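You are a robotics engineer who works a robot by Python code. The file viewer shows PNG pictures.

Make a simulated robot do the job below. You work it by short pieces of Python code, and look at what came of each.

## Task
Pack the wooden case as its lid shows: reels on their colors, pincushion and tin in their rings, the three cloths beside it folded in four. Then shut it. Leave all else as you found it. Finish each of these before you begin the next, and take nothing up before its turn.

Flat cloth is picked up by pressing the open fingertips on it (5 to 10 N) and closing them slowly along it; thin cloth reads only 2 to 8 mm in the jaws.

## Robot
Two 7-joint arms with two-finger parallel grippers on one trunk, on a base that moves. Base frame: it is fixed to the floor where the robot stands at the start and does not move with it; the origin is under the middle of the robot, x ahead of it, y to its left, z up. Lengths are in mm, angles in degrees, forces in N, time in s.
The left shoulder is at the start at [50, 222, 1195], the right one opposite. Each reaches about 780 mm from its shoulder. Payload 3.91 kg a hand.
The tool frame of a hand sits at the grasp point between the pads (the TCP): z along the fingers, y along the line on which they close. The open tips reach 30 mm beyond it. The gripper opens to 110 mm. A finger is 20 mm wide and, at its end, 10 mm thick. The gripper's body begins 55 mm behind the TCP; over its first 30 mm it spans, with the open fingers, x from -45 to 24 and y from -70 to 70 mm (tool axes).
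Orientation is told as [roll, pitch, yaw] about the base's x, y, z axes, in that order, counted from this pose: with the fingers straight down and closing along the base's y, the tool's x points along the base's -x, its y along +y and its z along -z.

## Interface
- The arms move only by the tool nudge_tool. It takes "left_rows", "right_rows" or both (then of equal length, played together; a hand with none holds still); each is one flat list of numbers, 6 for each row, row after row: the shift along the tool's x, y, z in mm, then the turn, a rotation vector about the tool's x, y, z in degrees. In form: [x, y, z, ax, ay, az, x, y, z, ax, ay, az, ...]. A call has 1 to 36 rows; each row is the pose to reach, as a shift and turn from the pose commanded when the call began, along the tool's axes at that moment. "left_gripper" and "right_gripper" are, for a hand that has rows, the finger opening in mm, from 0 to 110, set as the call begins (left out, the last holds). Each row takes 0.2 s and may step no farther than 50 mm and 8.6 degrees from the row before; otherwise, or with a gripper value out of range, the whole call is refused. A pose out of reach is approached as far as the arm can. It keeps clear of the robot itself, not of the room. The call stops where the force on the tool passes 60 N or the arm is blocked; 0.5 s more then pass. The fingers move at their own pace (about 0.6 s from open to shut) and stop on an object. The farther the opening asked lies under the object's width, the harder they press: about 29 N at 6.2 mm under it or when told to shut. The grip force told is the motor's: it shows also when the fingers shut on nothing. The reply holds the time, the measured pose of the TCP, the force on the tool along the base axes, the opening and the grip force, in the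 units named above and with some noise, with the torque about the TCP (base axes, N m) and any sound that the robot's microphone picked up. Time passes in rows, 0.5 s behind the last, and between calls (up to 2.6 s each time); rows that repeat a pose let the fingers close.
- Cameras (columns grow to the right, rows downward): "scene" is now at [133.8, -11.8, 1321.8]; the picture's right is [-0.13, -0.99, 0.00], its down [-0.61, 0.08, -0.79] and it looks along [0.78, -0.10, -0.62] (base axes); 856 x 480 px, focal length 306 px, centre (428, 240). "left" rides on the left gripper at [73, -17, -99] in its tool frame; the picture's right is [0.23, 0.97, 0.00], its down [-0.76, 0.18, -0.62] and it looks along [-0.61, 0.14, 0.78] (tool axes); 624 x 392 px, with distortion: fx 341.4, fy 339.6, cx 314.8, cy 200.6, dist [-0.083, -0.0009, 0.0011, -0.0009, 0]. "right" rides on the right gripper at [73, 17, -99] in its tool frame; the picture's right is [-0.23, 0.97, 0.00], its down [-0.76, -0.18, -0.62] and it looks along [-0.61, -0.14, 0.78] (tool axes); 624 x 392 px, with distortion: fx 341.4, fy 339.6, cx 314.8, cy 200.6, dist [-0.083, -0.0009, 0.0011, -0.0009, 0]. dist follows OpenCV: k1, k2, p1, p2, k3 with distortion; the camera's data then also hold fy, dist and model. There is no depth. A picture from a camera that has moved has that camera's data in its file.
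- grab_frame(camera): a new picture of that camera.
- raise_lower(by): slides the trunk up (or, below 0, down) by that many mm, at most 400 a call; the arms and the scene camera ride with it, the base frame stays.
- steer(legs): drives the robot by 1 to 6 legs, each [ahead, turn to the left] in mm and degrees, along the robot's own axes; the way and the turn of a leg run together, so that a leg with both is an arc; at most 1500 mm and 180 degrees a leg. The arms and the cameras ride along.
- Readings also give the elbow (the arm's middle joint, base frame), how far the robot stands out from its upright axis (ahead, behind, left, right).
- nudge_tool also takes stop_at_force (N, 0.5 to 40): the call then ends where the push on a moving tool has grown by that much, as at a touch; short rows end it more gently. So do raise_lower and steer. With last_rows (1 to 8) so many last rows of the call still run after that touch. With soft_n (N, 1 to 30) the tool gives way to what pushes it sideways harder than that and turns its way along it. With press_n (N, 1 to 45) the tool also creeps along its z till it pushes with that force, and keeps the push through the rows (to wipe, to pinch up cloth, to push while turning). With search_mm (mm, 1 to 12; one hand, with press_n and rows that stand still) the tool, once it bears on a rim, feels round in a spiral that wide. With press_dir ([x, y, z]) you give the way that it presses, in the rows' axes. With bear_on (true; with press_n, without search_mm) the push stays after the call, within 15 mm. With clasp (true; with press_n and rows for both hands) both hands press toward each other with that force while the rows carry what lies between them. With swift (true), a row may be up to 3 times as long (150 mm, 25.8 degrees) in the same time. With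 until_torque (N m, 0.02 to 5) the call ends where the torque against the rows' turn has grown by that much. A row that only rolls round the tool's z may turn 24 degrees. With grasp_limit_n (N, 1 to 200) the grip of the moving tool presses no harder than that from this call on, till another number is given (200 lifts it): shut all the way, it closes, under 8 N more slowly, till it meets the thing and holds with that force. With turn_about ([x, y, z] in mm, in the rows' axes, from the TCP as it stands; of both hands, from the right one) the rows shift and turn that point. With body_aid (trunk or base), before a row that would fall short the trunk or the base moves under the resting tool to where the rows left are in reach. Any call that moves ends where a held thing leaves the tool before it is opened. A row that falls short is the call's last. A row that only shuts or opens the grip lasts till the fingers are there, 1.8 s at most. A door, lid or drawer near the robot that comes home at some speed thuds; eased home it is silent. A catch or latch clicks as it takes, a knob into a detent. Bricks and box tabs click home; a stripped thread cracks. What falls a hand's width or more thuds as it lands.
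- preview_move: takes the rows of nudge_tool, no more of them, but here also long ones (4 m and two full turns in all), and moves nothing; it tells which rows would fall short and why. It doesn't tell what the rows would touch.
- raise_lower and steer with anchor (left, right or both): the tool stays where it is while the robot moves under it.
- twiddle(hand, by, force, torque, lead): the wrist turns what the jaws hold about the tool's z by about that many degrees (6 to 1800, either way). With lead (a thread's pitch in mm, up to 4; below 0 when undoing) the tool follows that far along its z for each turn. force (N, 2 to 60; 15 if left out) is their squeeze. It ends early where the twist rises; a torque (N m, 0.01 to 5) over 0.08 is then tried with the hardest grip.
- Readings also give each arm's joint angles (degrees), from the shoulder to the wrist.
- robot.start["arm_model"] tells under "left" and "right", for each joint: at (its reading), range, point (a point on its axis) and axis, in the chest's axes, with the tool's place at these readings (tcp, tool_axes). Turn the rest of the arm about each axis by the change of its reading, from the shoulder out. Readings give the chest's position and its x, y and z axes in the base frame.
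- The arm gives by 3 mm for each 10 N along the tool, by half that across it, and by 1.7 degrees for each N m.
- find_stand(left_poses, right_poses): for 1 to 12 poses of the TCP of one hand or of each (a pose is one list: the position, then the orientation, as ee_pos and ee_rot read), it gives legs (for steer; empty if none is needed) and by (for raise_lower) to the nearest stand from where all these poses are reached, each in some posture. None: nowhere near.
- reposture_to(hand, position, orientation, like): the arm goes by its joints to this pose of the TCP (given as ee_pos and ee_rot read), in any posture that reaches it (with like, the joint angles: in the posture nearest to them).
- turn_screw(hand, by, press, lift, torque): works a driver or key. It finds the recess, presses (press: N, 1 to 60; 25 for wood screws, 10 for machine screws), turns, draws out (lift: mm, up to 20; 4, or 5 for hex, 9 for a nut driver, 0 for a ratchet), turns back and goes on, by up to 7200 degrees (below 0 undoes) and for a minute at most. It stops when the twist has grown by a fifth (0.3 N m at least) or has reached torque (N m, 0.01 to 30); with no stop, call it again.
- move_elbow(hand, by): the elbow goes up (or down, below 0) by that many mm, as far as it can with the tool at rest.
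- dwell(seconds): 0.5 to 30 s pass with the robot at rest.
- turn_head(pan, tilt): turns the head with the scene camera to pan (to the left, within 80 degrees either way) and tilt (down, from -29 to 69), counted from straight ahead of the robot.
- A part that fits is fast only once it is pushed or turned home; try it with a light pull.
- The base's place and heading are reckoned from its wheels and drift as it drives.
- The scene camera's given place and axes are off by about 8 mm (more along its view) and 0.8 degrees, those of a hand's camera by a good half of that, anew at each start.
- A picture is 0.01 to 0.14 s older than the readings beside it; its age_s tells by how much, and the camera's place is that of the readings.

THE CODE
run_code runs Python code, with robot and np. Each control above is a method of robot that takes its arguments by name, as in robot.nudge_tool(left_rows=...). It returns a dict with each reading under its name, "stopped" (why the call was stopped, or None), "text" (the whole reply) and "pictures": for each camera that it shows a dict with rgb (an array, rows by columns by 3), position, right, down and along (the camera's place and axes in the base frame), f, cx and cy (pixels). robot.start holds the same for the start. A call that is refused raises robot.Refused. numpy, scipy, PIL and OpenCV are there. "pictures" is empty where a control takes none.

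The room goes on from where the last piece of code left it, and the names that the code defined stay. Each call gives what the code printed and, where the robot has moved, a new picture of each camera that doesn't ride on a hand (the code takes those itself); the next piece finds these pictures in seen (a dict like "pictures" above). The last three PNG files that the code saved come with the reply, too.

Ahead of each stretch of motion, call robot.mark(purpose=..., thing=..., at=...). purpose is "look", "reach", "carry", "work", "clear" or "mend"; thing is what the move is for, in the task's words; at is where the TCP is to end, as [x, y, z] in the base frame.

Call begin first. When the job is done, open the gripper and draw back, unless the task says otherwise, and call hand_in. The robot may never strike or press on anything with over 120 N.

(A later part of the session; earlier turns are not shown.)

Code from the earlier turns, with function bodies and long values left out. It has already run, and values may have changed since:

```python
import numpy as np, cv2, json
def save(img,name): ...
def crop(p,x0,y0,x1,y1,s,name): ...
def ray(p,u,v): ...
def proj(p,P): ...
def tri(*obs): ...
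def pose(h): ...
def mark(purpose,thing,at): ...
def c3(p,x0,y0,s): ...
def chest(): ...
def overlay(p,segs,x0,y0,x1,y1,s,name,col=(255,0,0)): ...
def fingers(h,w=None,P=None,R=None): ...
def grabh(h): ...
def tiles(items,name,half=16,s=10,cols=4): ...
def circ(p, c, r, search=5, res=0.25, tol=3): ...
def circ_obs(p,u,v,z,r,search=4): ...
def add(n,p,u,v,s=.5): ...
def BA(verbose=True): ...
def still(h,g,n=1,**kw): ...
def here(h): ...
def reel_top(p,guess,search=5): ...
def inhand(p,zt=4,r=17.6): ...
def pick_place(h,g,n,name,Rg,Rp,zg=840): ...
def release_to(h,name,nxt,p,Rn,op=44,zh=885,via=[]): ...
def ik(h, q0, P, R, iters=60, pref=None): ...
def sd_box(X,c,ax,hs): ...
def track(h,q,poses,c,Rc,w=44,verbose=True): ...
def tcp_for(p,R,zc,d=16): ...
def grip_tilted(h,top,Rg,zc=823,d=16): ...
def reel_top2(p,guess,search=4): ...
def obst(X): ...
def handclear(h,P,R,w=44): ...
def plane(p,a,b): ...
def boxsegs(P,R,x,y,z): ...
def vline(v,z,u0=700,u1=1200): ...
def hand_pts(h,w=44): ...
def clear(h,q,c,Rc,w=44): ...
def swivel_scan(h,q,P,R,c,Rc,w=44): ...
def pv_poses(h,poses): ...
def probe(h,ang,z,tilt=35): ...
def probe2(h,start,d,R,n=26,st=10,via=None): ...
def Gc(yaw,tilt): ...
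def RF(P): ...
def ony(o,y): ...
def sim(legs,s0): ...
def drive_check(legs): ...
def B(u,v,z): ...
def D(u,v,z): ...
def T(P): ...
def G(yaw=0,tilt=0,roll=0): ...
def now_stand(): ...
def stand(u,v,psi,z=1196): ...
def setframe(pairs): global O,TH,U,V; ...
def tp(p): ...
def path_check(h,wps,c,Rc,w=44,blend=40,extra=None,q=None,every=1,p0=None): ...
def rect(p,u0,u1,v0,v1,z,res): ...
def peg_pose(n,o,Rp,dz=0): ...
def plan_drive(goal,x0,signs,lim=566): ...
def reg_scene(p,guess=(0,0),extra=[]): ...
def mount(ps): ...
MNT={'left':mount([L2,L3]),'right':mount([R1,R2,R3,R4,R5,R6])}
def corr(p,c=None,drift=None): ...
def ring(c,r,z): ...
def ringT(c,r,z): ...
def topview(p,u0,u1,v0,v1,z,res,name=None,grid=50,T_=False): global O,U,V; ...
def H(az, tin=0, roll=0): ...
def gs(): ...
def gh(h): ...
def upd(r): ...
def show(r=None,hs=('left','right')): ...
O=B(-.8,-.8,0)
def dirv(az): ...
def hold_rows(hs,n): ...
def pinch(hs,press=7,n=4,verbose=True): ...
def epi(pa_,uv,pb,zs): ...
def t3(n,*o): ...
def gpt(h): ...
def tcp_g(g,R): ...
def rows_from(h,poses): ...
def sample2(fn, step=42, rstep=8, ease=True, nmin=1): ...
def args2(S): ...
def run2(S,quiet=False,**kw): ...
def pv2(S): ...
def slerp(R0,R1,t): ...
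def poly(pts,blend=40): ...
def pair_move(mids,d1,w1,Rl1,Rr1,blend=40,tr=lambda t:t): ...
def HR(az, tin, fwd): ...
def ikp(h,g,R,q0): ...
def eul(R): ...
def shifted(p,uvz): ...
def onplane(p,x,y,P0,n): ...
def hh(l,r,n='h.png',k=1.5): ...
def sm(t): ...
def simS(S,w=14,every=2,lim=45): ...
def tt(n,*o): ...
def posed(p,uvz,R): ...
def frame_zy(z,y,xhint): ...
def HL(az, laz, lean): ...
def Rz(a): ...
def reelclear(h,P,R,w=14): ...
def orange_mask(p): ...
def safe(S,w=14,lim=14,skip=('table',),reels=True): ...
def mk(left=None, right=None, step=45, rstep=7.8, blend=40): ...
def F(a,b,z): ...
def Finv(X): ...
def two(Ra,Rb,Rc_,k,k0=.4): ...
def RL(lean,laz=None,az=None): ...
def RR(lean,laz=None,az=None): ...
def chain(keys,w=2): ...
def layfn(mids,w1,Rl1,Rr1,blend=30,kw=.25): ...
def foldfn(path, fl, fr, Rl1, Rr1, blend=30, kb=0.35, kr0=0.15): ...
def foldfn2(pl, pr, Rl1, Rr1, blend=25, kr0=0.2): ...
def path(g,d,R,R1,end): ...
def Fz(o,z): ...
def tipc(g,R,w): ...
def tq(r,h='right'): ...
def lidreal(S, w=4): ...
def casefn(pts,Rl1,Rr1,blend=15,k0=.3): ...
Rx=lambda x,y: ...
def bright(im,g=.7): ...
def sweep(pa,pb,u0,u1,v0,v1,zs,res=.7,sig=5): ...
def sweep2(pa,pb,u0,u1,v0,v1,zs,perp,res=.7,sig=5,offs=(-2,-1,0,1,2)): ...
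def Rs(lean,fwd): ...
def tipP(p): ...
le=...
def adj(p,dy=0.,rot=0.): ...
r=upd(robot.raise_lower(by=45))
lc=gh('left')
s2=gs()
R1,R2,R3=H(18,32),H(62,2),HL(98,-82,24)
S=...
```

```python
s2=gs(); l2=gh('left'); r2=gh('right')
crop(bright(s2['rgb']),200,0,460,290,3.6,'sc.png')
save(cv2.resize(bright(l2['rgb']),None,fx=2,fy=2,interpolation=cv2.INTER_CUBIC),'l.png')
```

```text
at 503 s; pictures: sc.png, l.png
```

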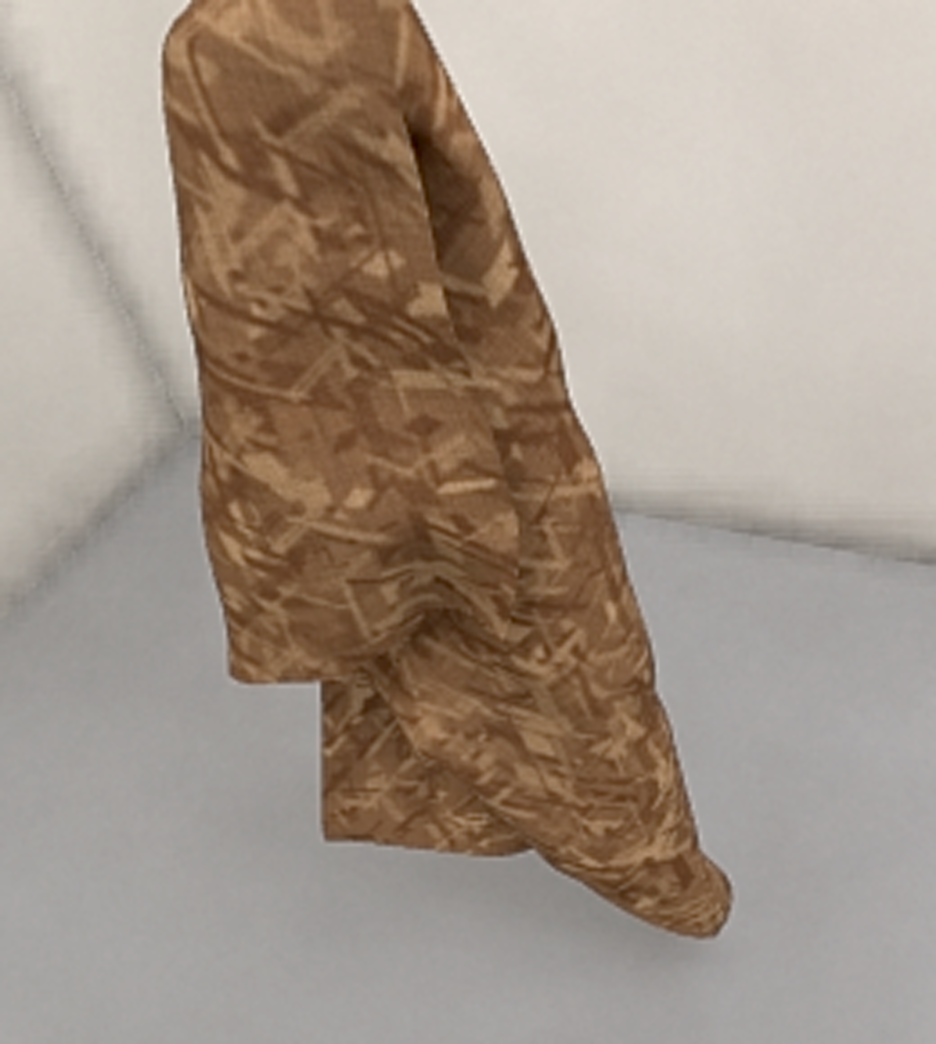

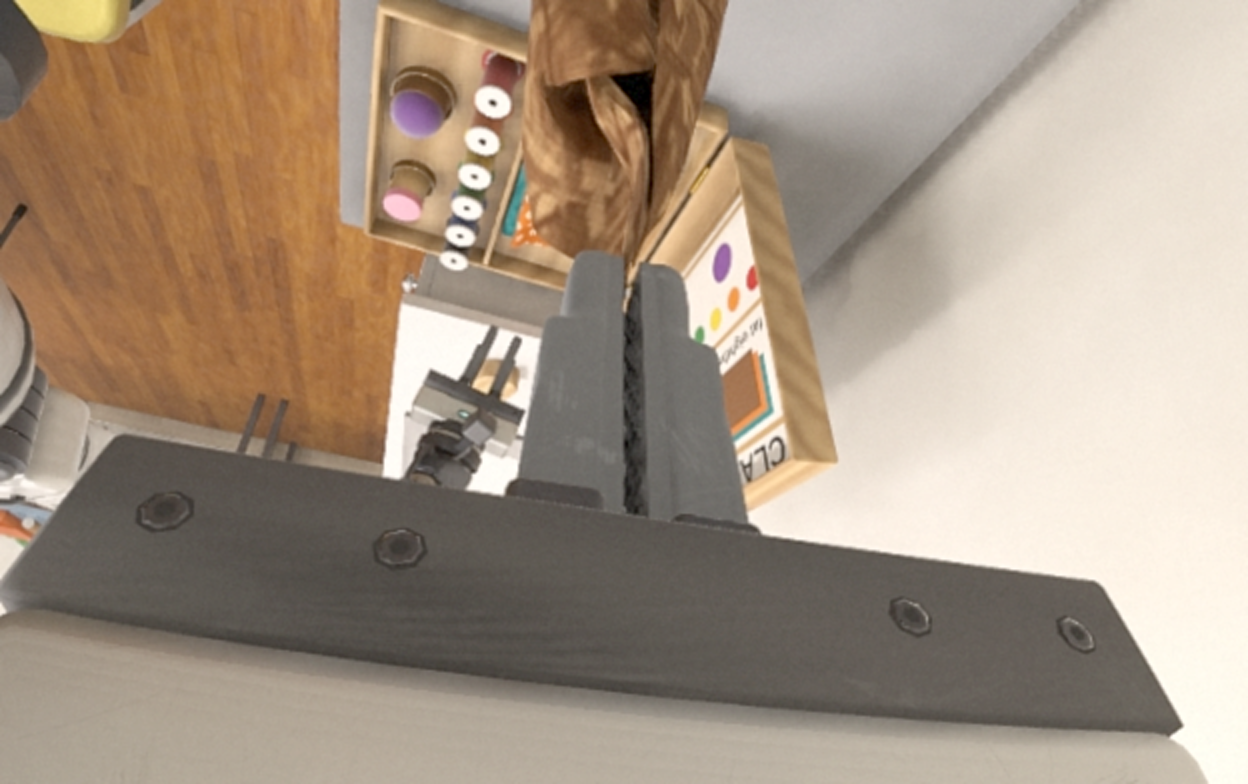

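```python
mark('look','brown cloth',pose('left')[0])
r=upd(robot.turn_head(pan=38,tilt=36))
ims=[gs() for i in range(3)]; s2=dict(ims[0]); s2['rgb']=np.mean([i['rgb'] for i in ims],0).astype(np.uint8)
crop(bright(s2['rgb']),280,0,540,400,3,'sc.png')
ims=[gh('left') for i in range(3)]; l2=dict(ims[0]); l2['rgb']=np.mean([i['rgb'] for i in ims],0).astype(np.uint8)
crop(bright(l2['rgb']),240,0,390,170,6,'lc.png')
```

```text
at 504 s; pictures: scene, sc.png, lc.png
```

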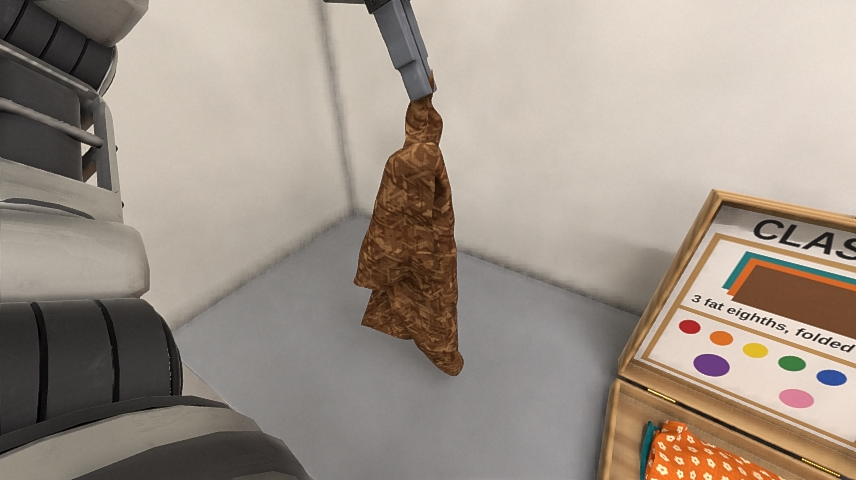

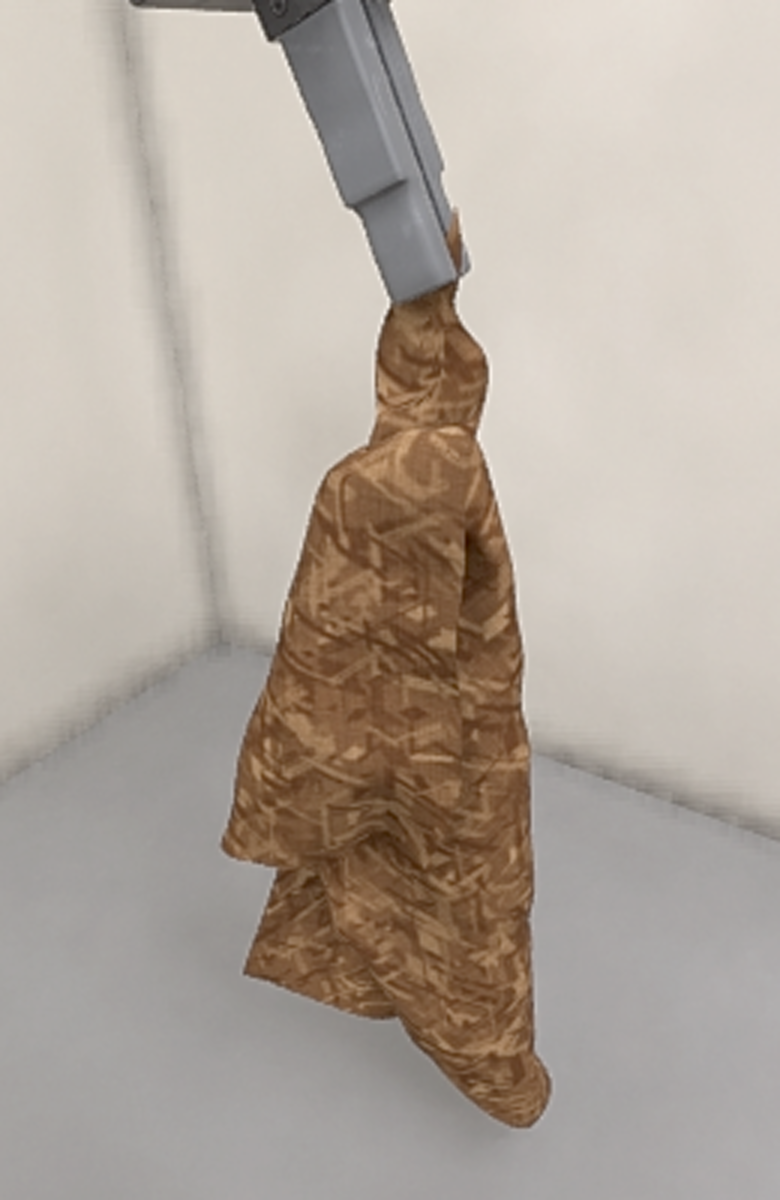

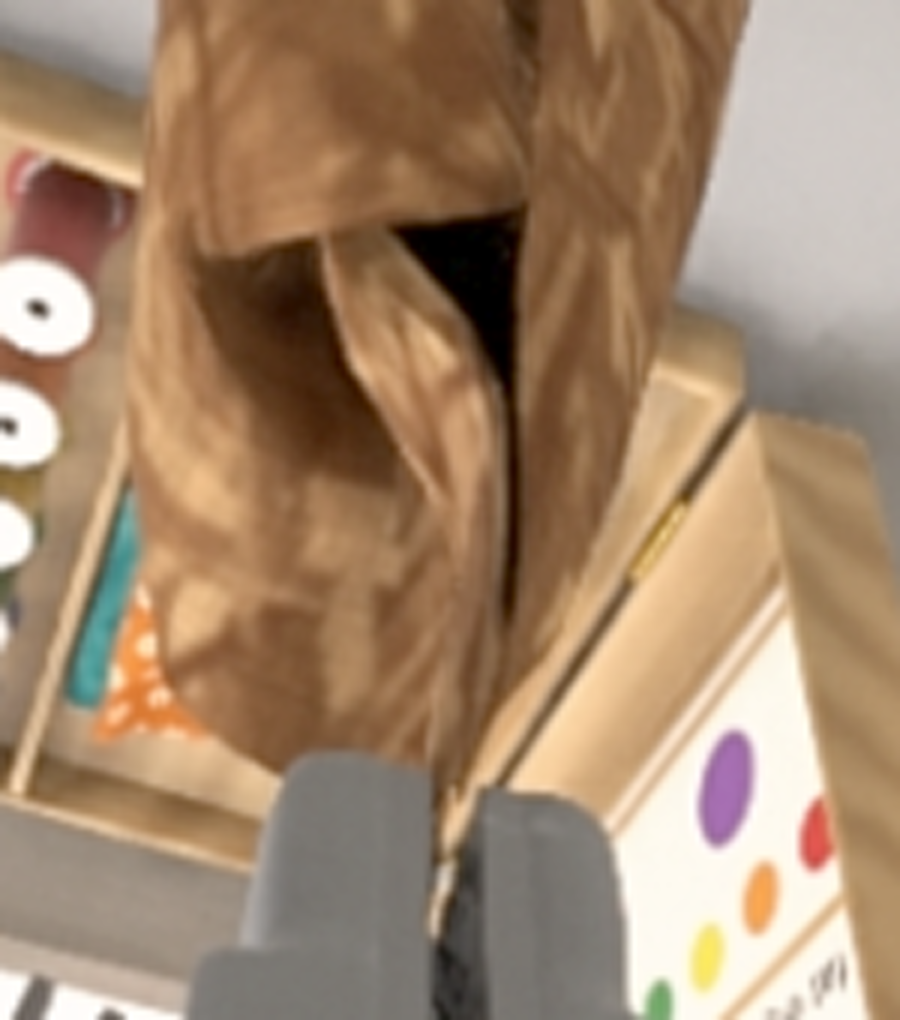

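```python
Sx=c3(s2,280,0,3); cam=T(s2['position']); G_=gpt('left'); print(cam,G_)
n=D(*((G_-cam)*[1,1,0]/np.linalg.norm((G_-cam)[:2])))
for nme,xy in(('fingertip',(430,292)),('tip',(457,208)),('neck',(425,430)),('shoulder',(322,475)),('K1',(222,850)),('K2',(245,972)),('notch',(398,1018)),('end',(530,1125))):
    print(nme,[onplane(*Sx(*xy),B(*G_)+n*d,n).round().tolist() for d in(-50,0,50)])
crop(bright(s2['rgb']),340,180,480,390,5.5,'sc.png'); crop(bright(s2['rgb']),370,55,470,215,7,'sd.png')
```

```text
[ 542.    71.8 1349.8] [ 800.5  235.5 1299.8]
fingertip [[760.0, 206.0, 1300.0], [803.0, 232.0, 1290.0], [846.0, 258.0, 1280.0]]
tip [[764.0, 200.0, 1319.0], [807.0, 225.0, 1313.0], [851.0, 250.0, 1307.0]]
neck [[759.0, 207.0, 1264.0], [802.0, 233.0, 1248.0], [844.0, 260.0, 1231.0]]
shoulder [[743.0, 232.0, 1252.0], [783.0, 263.0, 1232.0], [822.0, 295.0, 1213.0]]
K1 [[717.0, 274.0, 1105.0], [751.0, 313.0, 1057.0], [785.0, 353.0, 1009.0]]
K2 [[717.0, 274.0, 1033.0], [751.0, 314.0, 971.0], [785.0, 353.0, 909.0]]
notch [[751.0, 220.0, 999.0], [792.0, 249.0, 930.0], [833.0, 278.0, 862.0]]
end [[786.0, 166.0, 908.0], [833.0, 184.0, 822.0], [881.0, 202.0, 735.0]]
at 504 s; pictures: sc.png, sd.png
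```

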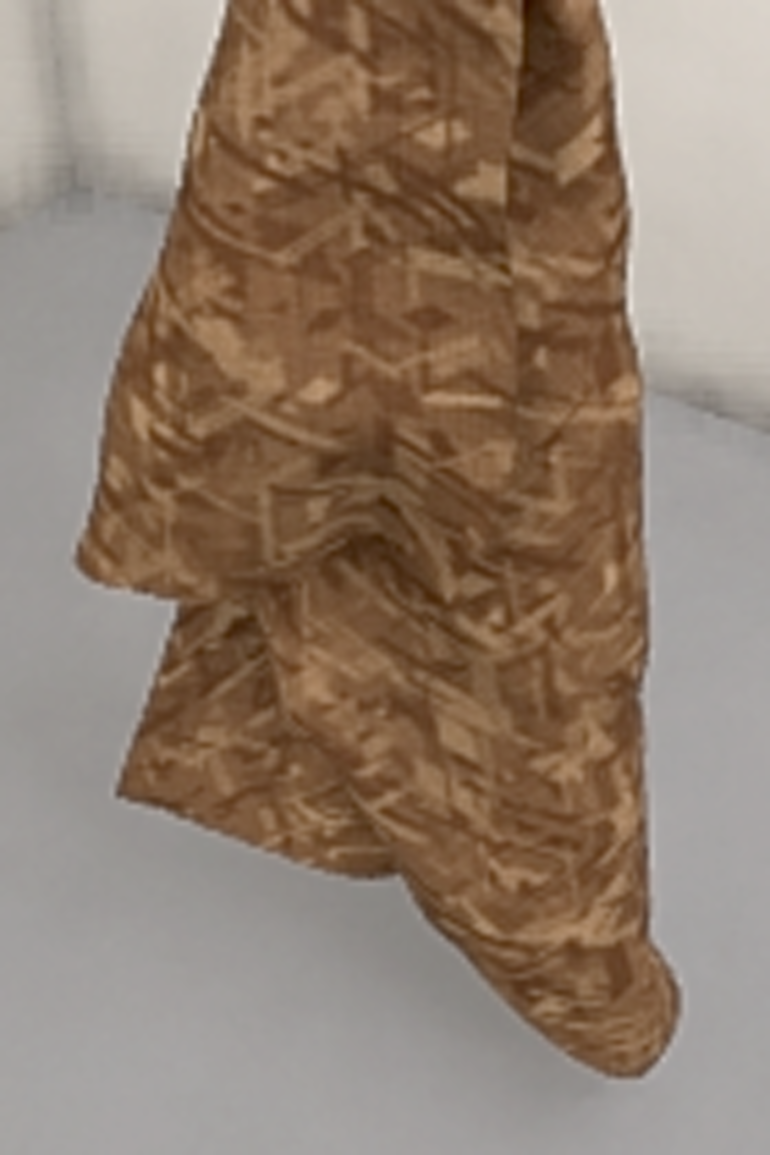

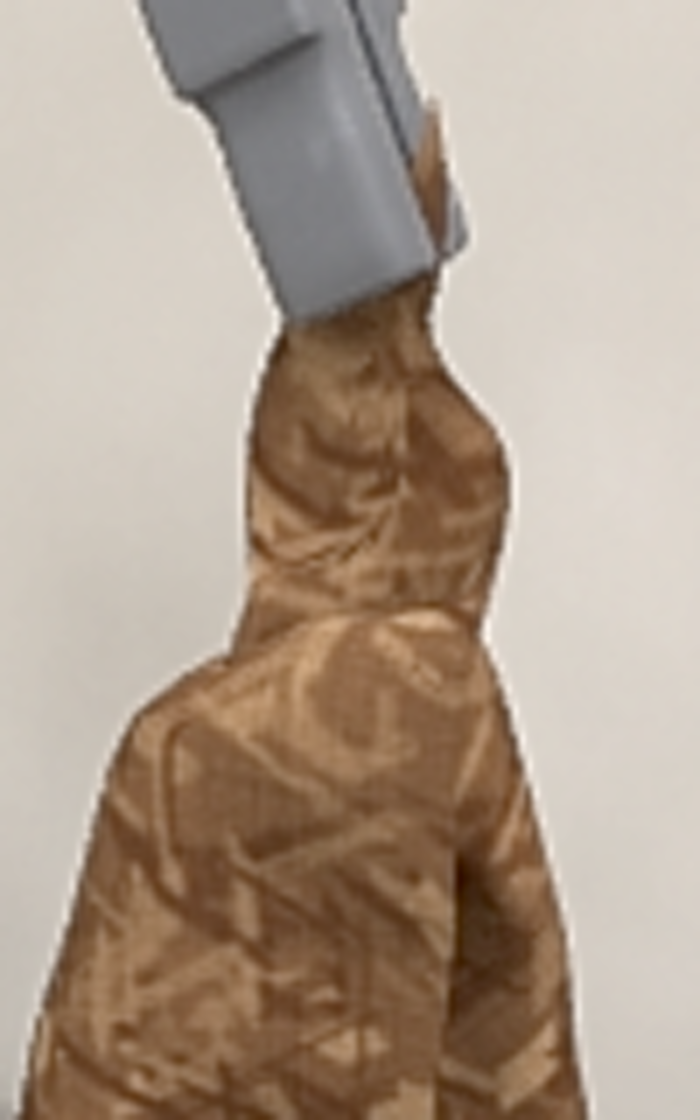

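```python
Kq=onplane(s2,436,292,B(*G_)+n*-35,n); print(Kq,[onplane(s2,434,y,B(*G_)+n*-35,n).round().tolist() for y in(180,220,260)])
Ro=H(105,88)
g=Kq-dirv(105)*135+[0,0,25]
R0=pose('right')[1]
S=mk(right=[(B(815,-230,1060),slerp(R0,Ro,.45)),(tcp_g(g,Ro),Ro)],step=40,rstep=7.5,blend=60)
simS(S,20,every=3); print(g)
if safe(S,20,25) and pv2(S):
    mark('reach','brown cloth',B(*Kq))
    run2(S)
    ims=[gh('right') for i in range(3)]; r2=dict(ims[0]); r2['rgb']=np.mean([i['rgb'] for i in ims],0).astype(np.uint8)
    save(cv2.resize(bright(r2['rgb']),None,fx=2,fy=2,interpolation=cv2.INTER_CUBIC),'r.png')
```

```text
[ 780.6  201.4 1071.8] [[778.0, 205.0, 1223.0], [779.0, 205.0, 1178.0], [779.0, 204.0, 1124.0]]
right 0 [821, -319, 998] [79, 69, -84, 108, -93, 73, -60] 0.0 {}
right 3 [817, -264, 1036] [78, 66, -79, 103, -70, 74, -69] 0.0 {}
right 6 [816, -184, 1066] [74, 59, -75, 100, -52, 71, -73] 0.0 {}
right 9 [818, -70, 1081] [68, 45, -73, 98, -42, 62, -74] 0.0 {}
right 12 [820, 36, 1095] [61, 28, -70, 90, -34, 56, -81] 0.0 {}
right 13 [821, 52, 1098] [60, 25, -69, 88, -33, 56, -82] 0.0 {}
[ 815.6   71.  1096.8]
clearance {}
14 rows: every row is in reach
right uvz [ 820.3   52.6 1097.4] F [-1.5 -1.5 -0.3] w 17.9 g 0.0 elb [ 668. -335. 1085.] q [59, 24, -68, 88, -35, 57, -82]
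t 507.4 chest z 1220.4
at 507 s; pictures: scene, r.png
```

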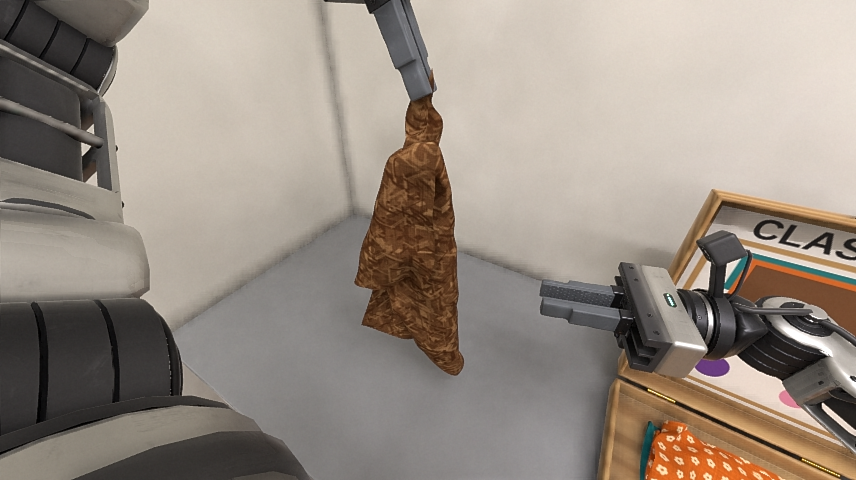

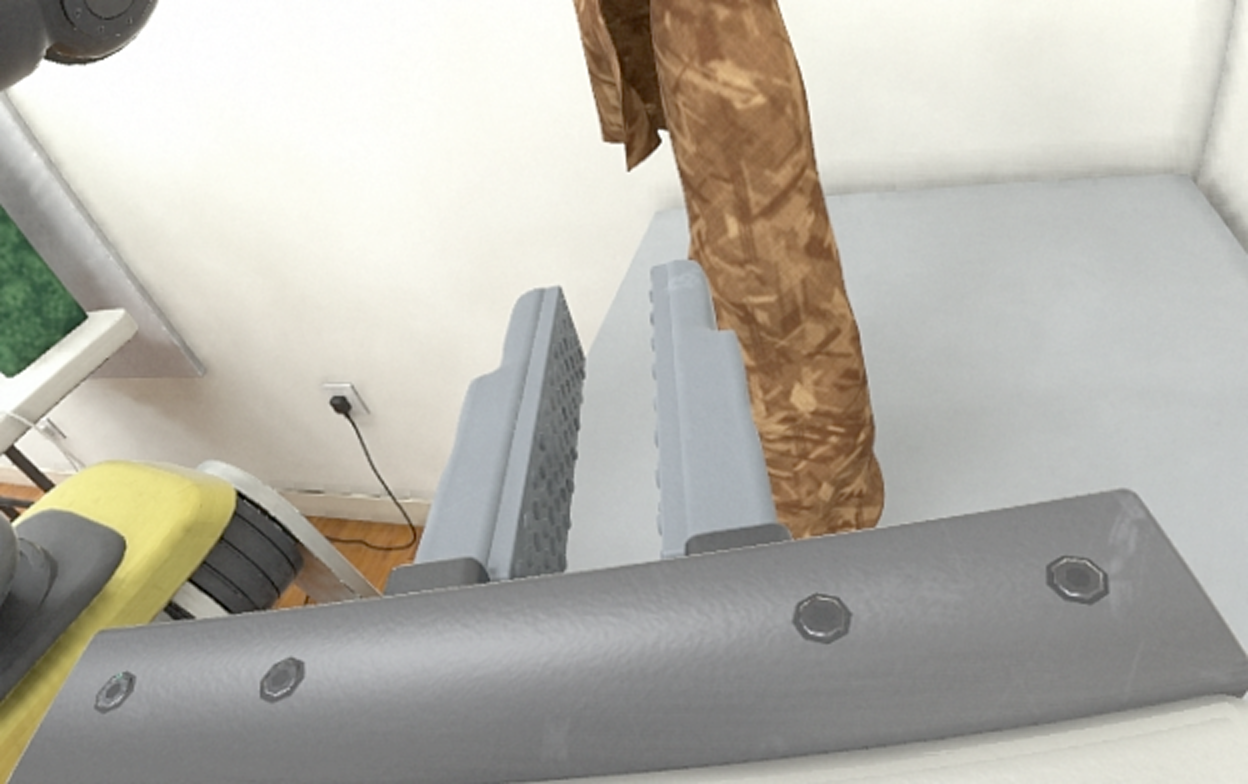

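```python
ims=[gs() for i in range(5)]; s2=dict(ims[0]); s2['rgb']=bright(np.mean([i['rgb'] for i in ims],0).astype(np.uint8))
r2['rgb']=bright(r2['rgb']) if r2['rgb'].mean()<170 else r2['rgb']
crop(r2,275,0,355,100,10,'rc.png')
o,d=ray(r2,313.2,85); ts=np.arange(220,330,20)
overlay(s2,[[o+d*t] for t in ts],385,230,475,330,10,'sc.png',(0,0,255))
for t in ts: print(t,T(o+d*t).round(),((proj(s2,o+d*t)[0]-[385,230])*10).round())
crop(s2,385,230,475,330,10,'sd.png')
```

```text
220 [ 791.  157. 1096.] [893. 556.]
240 [ 785.  174. 1089.] [730. 580.]
260 [ 779.  192. 1082.] [573. 602.]
280 [ 772.  209. 1075.] [422. 624.]
300 [ 766.  227. 1068.] [277. 645.]
320 [ 759.  244. 1060.] [137. 665.]
at 507 s; pictures: rc.png, sc.png, sd.png
```

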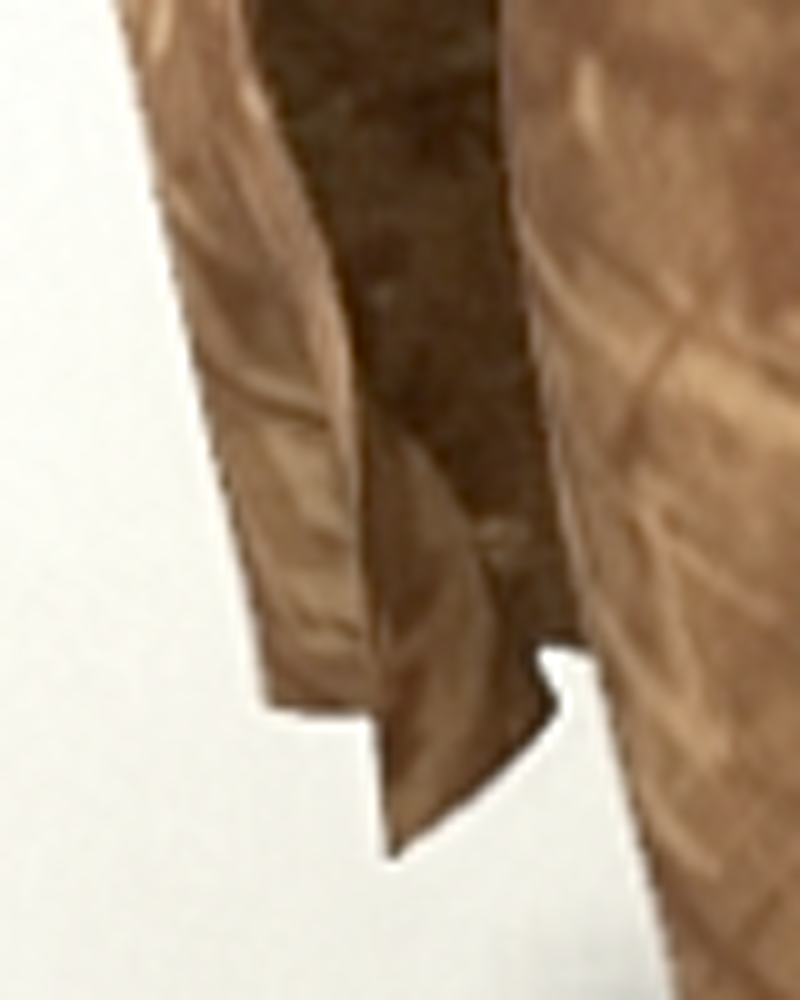

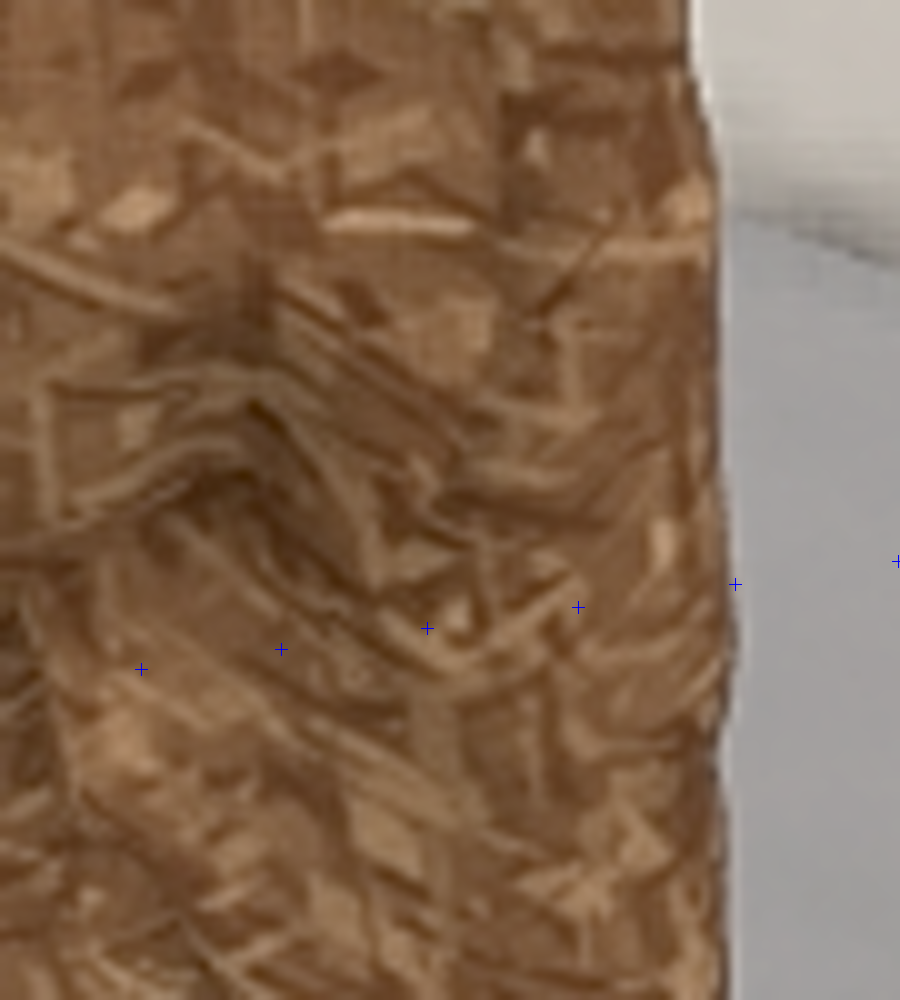

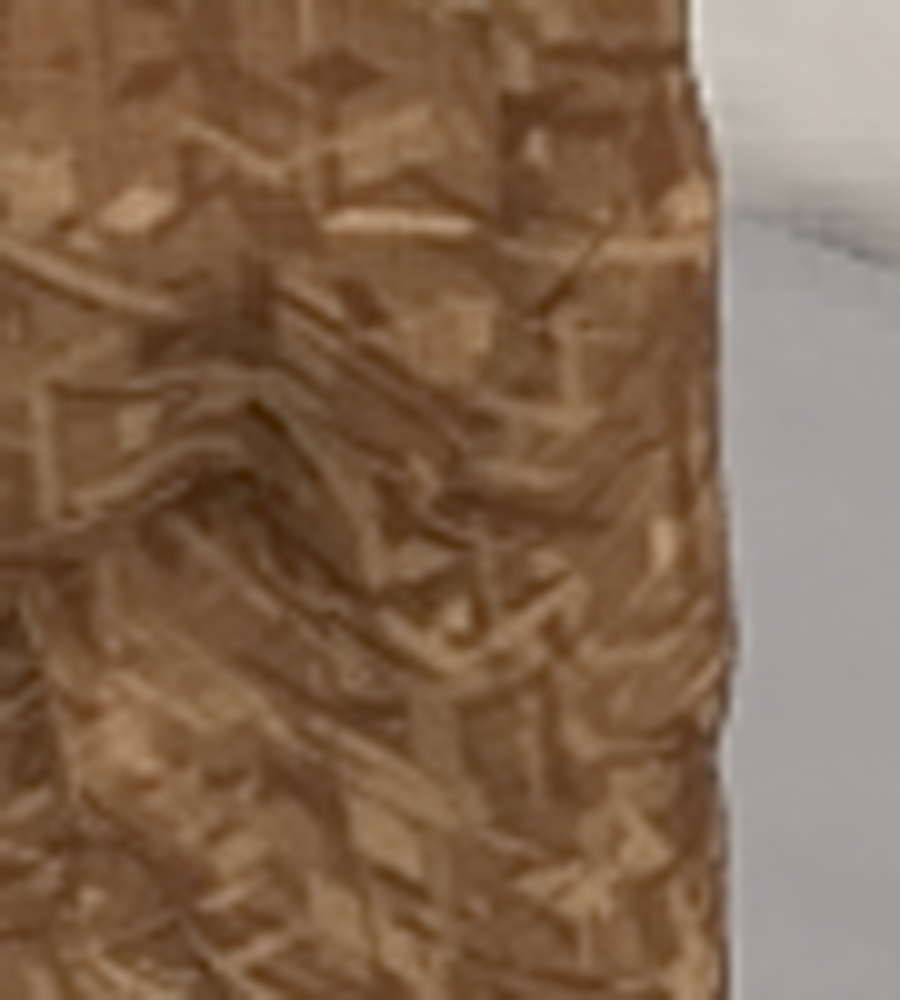

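```python
ra_=r2; RA=c3(ra_,275,0,10); Sx=c3(s2,385,230,10)
K=tt('K',RA(392,858),Sx(448,622)); tt('valley',RA(557,708),Sx(240,480)); tt('edge',RA(358,420),Sx(497,250))
Rg=H(90,103)
g=K+[0,15,15]-T(O+Rg[:,2]*100)/100*68
S=mk(right=[(tcp_g(g,Rg),Rg)],step=25,rstep=6)
simS(S,20,every=3); print(g)
if safe(S,20,25) and pv2(S):
    mark('reach','brown cloth',B(*K))
    run2(S)
    ims=[gh('right') for i in range(3)]; rb=dict(ims[0]); rb['rgb']=bright(np.mean([i['rgb'] for i in ims],0).astype(np.uint8))
    overlay(rb,fingers('right')+[[B(*K)]],210,10,410,210,5,'rc.png',(0,0,255))
```

```text
K [ 773.6  207.  1075.6] [0.2, 0.2]
valley [ 780.   241.8 1074.7] [2.3, 2.3]
edge [ 784.6  206.1 1116.4] [8.6, 8.6]
right 0 [815, 62, 1094] [57, 24, -68, 90, -35, 53, -82] 0.0 {}
right 3 [785, 115, 1078] [44, 20, -67, 97, -37, 35, -90] 0.0 {}
right 5 [774, 136, 1071] [38, 17, -66, 99, -38, 30, -94] 0.0 {}
[ 773.6  155.7 1075.3]
clearance {}
6 rows: every row is in reach
right uvz [ 774.2  136.3 1070.7] F [ 1.3  2.3 -1.3] w 17.9 g 0.1 elb [ 615. -289.  996.] q [38, 16, -66, 99, -39, 30, -94]
t 509.0 chest z 1220.4
at 509 s; pictures: scene, rc.png
```

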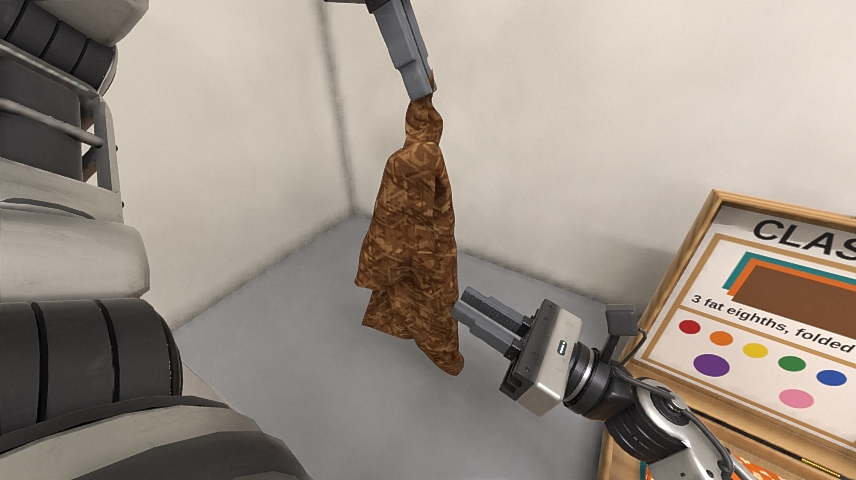

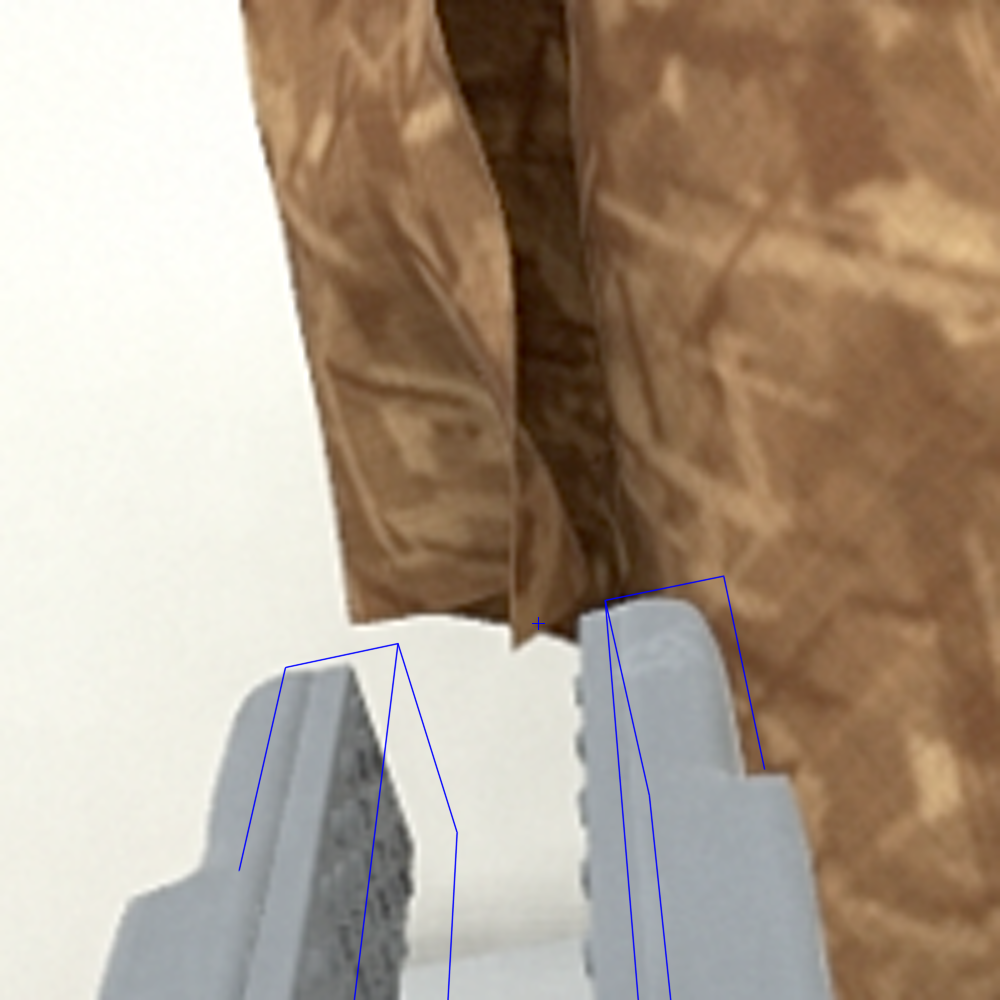

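```python
print(MNT['right'][0])
def intool(p,x,y,z=30):
    P,R=p['tcp']; o,d=ray(p,x,y); o=R.T@(o-P); d=R.T@d; return (o+d*(z-o[2])/d[2]).round(1)
RB=c3(rb,210,10,5)
print(intool(*RB(350,665)),intool(*RB(580,616)),intool(*RB(413,850)),(rb['tcp'][1].T@(rb['position']-rb['tcp'][0])).round(1))
for dy in(0,1.5,3):
    a,b=adj(ra_,dy),adj(rb,dy); P,e=tri(c3(a,275,0,10)(392,858),c3(b,210,10,5)(513,652)); P3,e3=tri(c3(a,275,0,10)(392,858),c3(b,210,10,5)(513,652),Sx(448,622))
    print(dy,T(P).round(1),e,T(P3).round(1),e3,(pose('right')[1].T@(P3-pose('right')[0])).round(1))
s3=gs(); overlay(s3,fingers('right'),420,260,540,370,8,'sc.png',(0,0,255))
```

```text
[ 74.6  22.7 -95.1]
[  8.9 -13.5  30. ] [ 9.   6.6 30. ] [-11.  -13.4  30. ] [ 74.7  17.1 -99.3]
0 [ 768.6  220.6 1069.6] [0.2, 0.2] [ 772.4  206.9 1074.8] [1.1, 2.7, 1.7] [-11.9  -2.5  69.6]
1.5 [ 770.   221.1 1069.5] [0.2, 0.2] [ 773.5  207.6 1074.3] [1.4, 2.4, 1.1] [-12.5  -1.3  70.2]
3 [ 771.4  221.7 1069.4] [0.3, 0.3] [ 774.7  208.2 1073.9] [1.7, 2.0, 0.6] [-13.   -0.2  70.8]
at 509 s; pictures: sc.png
```

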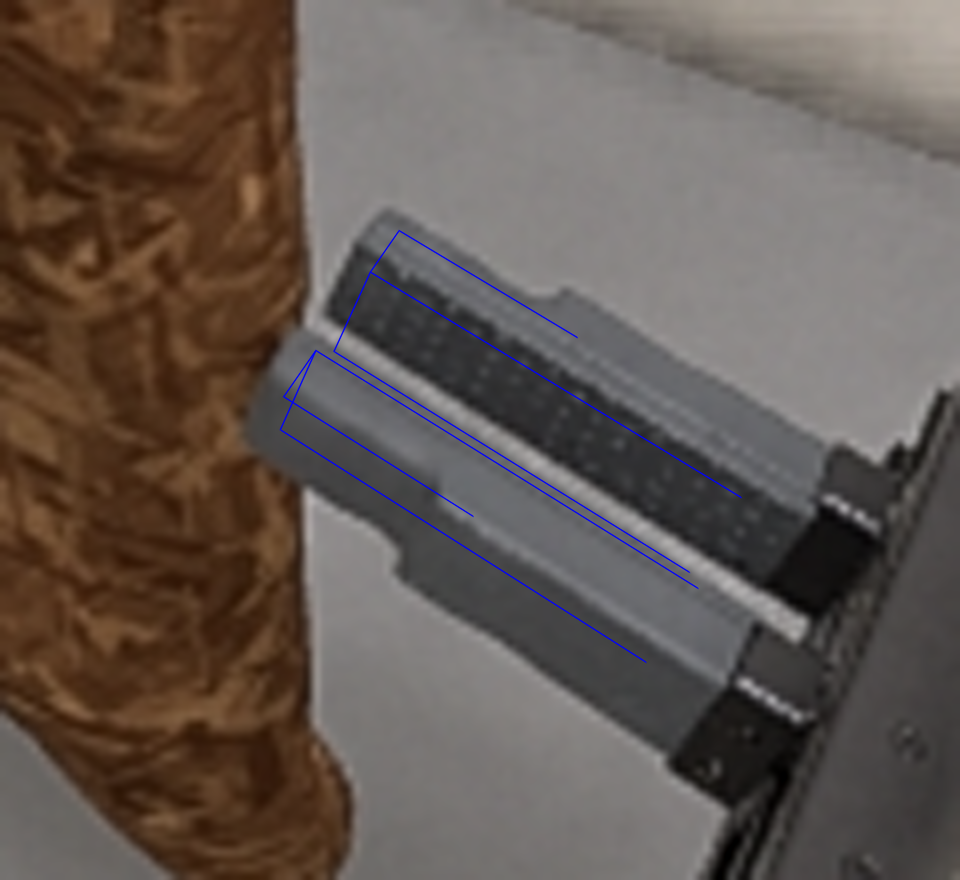

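```python
MNT['left']=(MNT['left'][0]-[0,2.8,0],MNT['left'][1]); MNT['right']=(MNT['right'][0]-[1.5,1.6,0],MNT['right'][1])
a,b,s_=corr(ra_),corr(rb),corr(s2)
RB=c3(b,210,10,5); print(intool(*RB(350,665)),intool(*RB(580,616)),intool(*RB(413,850)))
e_=corr(le); print(intool(*c3(e_,200,40,4.5)(285,362)),intool(*c3(e_,200,40,4.5)(750,453)))
P,e=tri(c3(a,275,0,10)(392,858),RB(513,652)); P3,e3=tri(c3(a,275,0,10)(392,858),RB(513,652),c3(s_,385,230,10)(448,622))
Pt,Rt=pose('right'); print(T(P).round(1),e,T(P3).round(1),e3,(Rt.T@(P-Pt)).round(1),(Rt.T@(P3-Pt)).round(1))
overlay(corr(s3),fingers('right'),420,260,540,370,8,'sc.png',(0,0,255))
```

```text
[ 9.2 -9.9 30. ] [ 9.4  9.6 30. ] [-10.2  -9.8  30. ]
[  8.8 -22.4  30. ] [ 9.2 22.5 30. ]
[ 771.6  216.8 1070.9] [0.3, 0.3] [ 773.3  206.4 1073.4] [2.6, 0.4, 2.5] [-17.9  -3.4  78.4] [-13.2  -1.5  68.8]
at 509 s; pictures: sc.png
```

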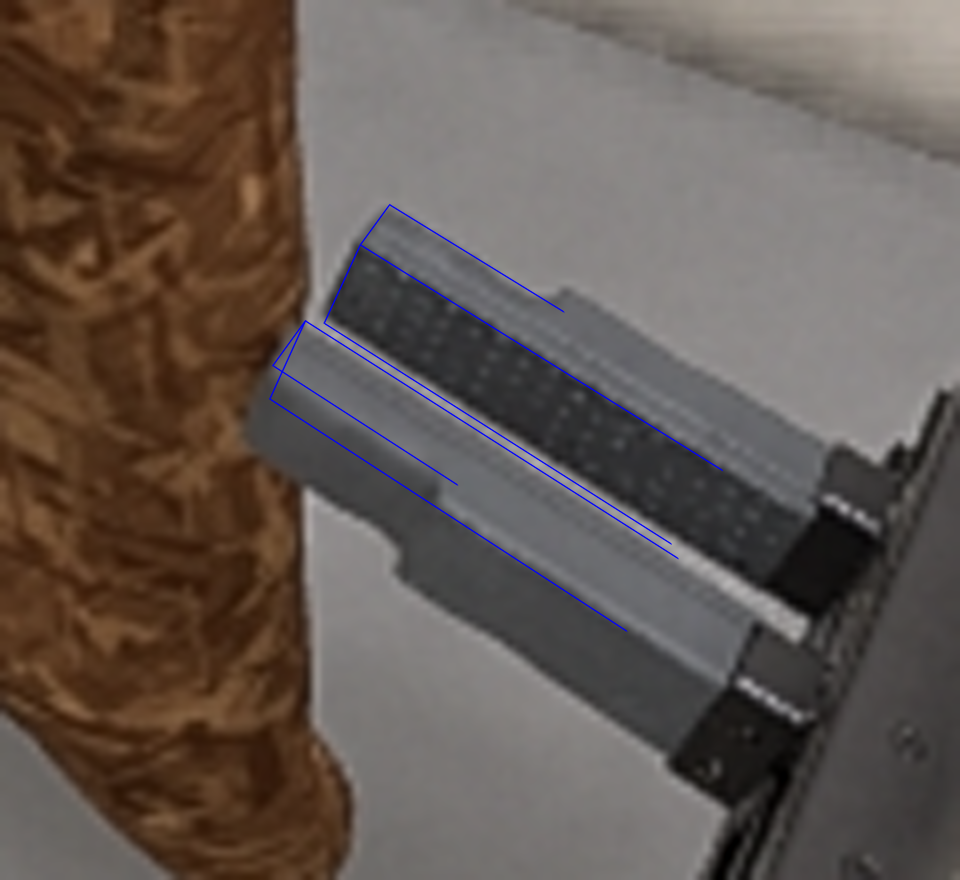

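```python
def avg(cam,n=3,g=.7):
    ims=[gs() if cam=='scene' else gh(cam) for i in range(n)]; p=dict(ims[0]); p['rgb']=bright(np.mean([i['rgb'] for i in ims],0).astype(np.uint8),g); return corr(p)
S=mk(right=[(tcp_g((774.5,225,1087),Rg),Rg)],step=20)
if safe(S,20,25) and pv2(S):
    mark('reach','brown cloth',S['right'][-1][0])
    run2(S,right_gripper=15.)
    rc_=avg('right'); crop(rc_,230,30,390,210,6,'rc.png')
    s3=avg('scene'); crop(s3,370,220,500,340,8,'sc.png')
```

```text
clearance {}
5 rows: every row is in reach
right uvz [ 773.2  205.5 1082.9] F [-0.7  0.   0.4] w 14.7 g 0.1 elb [ 642. -235. 1003.] q [42, 5, -70, 91, -38, 24, -95]
t 510.5 chest z 1220.0
at 511 s; pictures: scene, rc.png, sc.png
```

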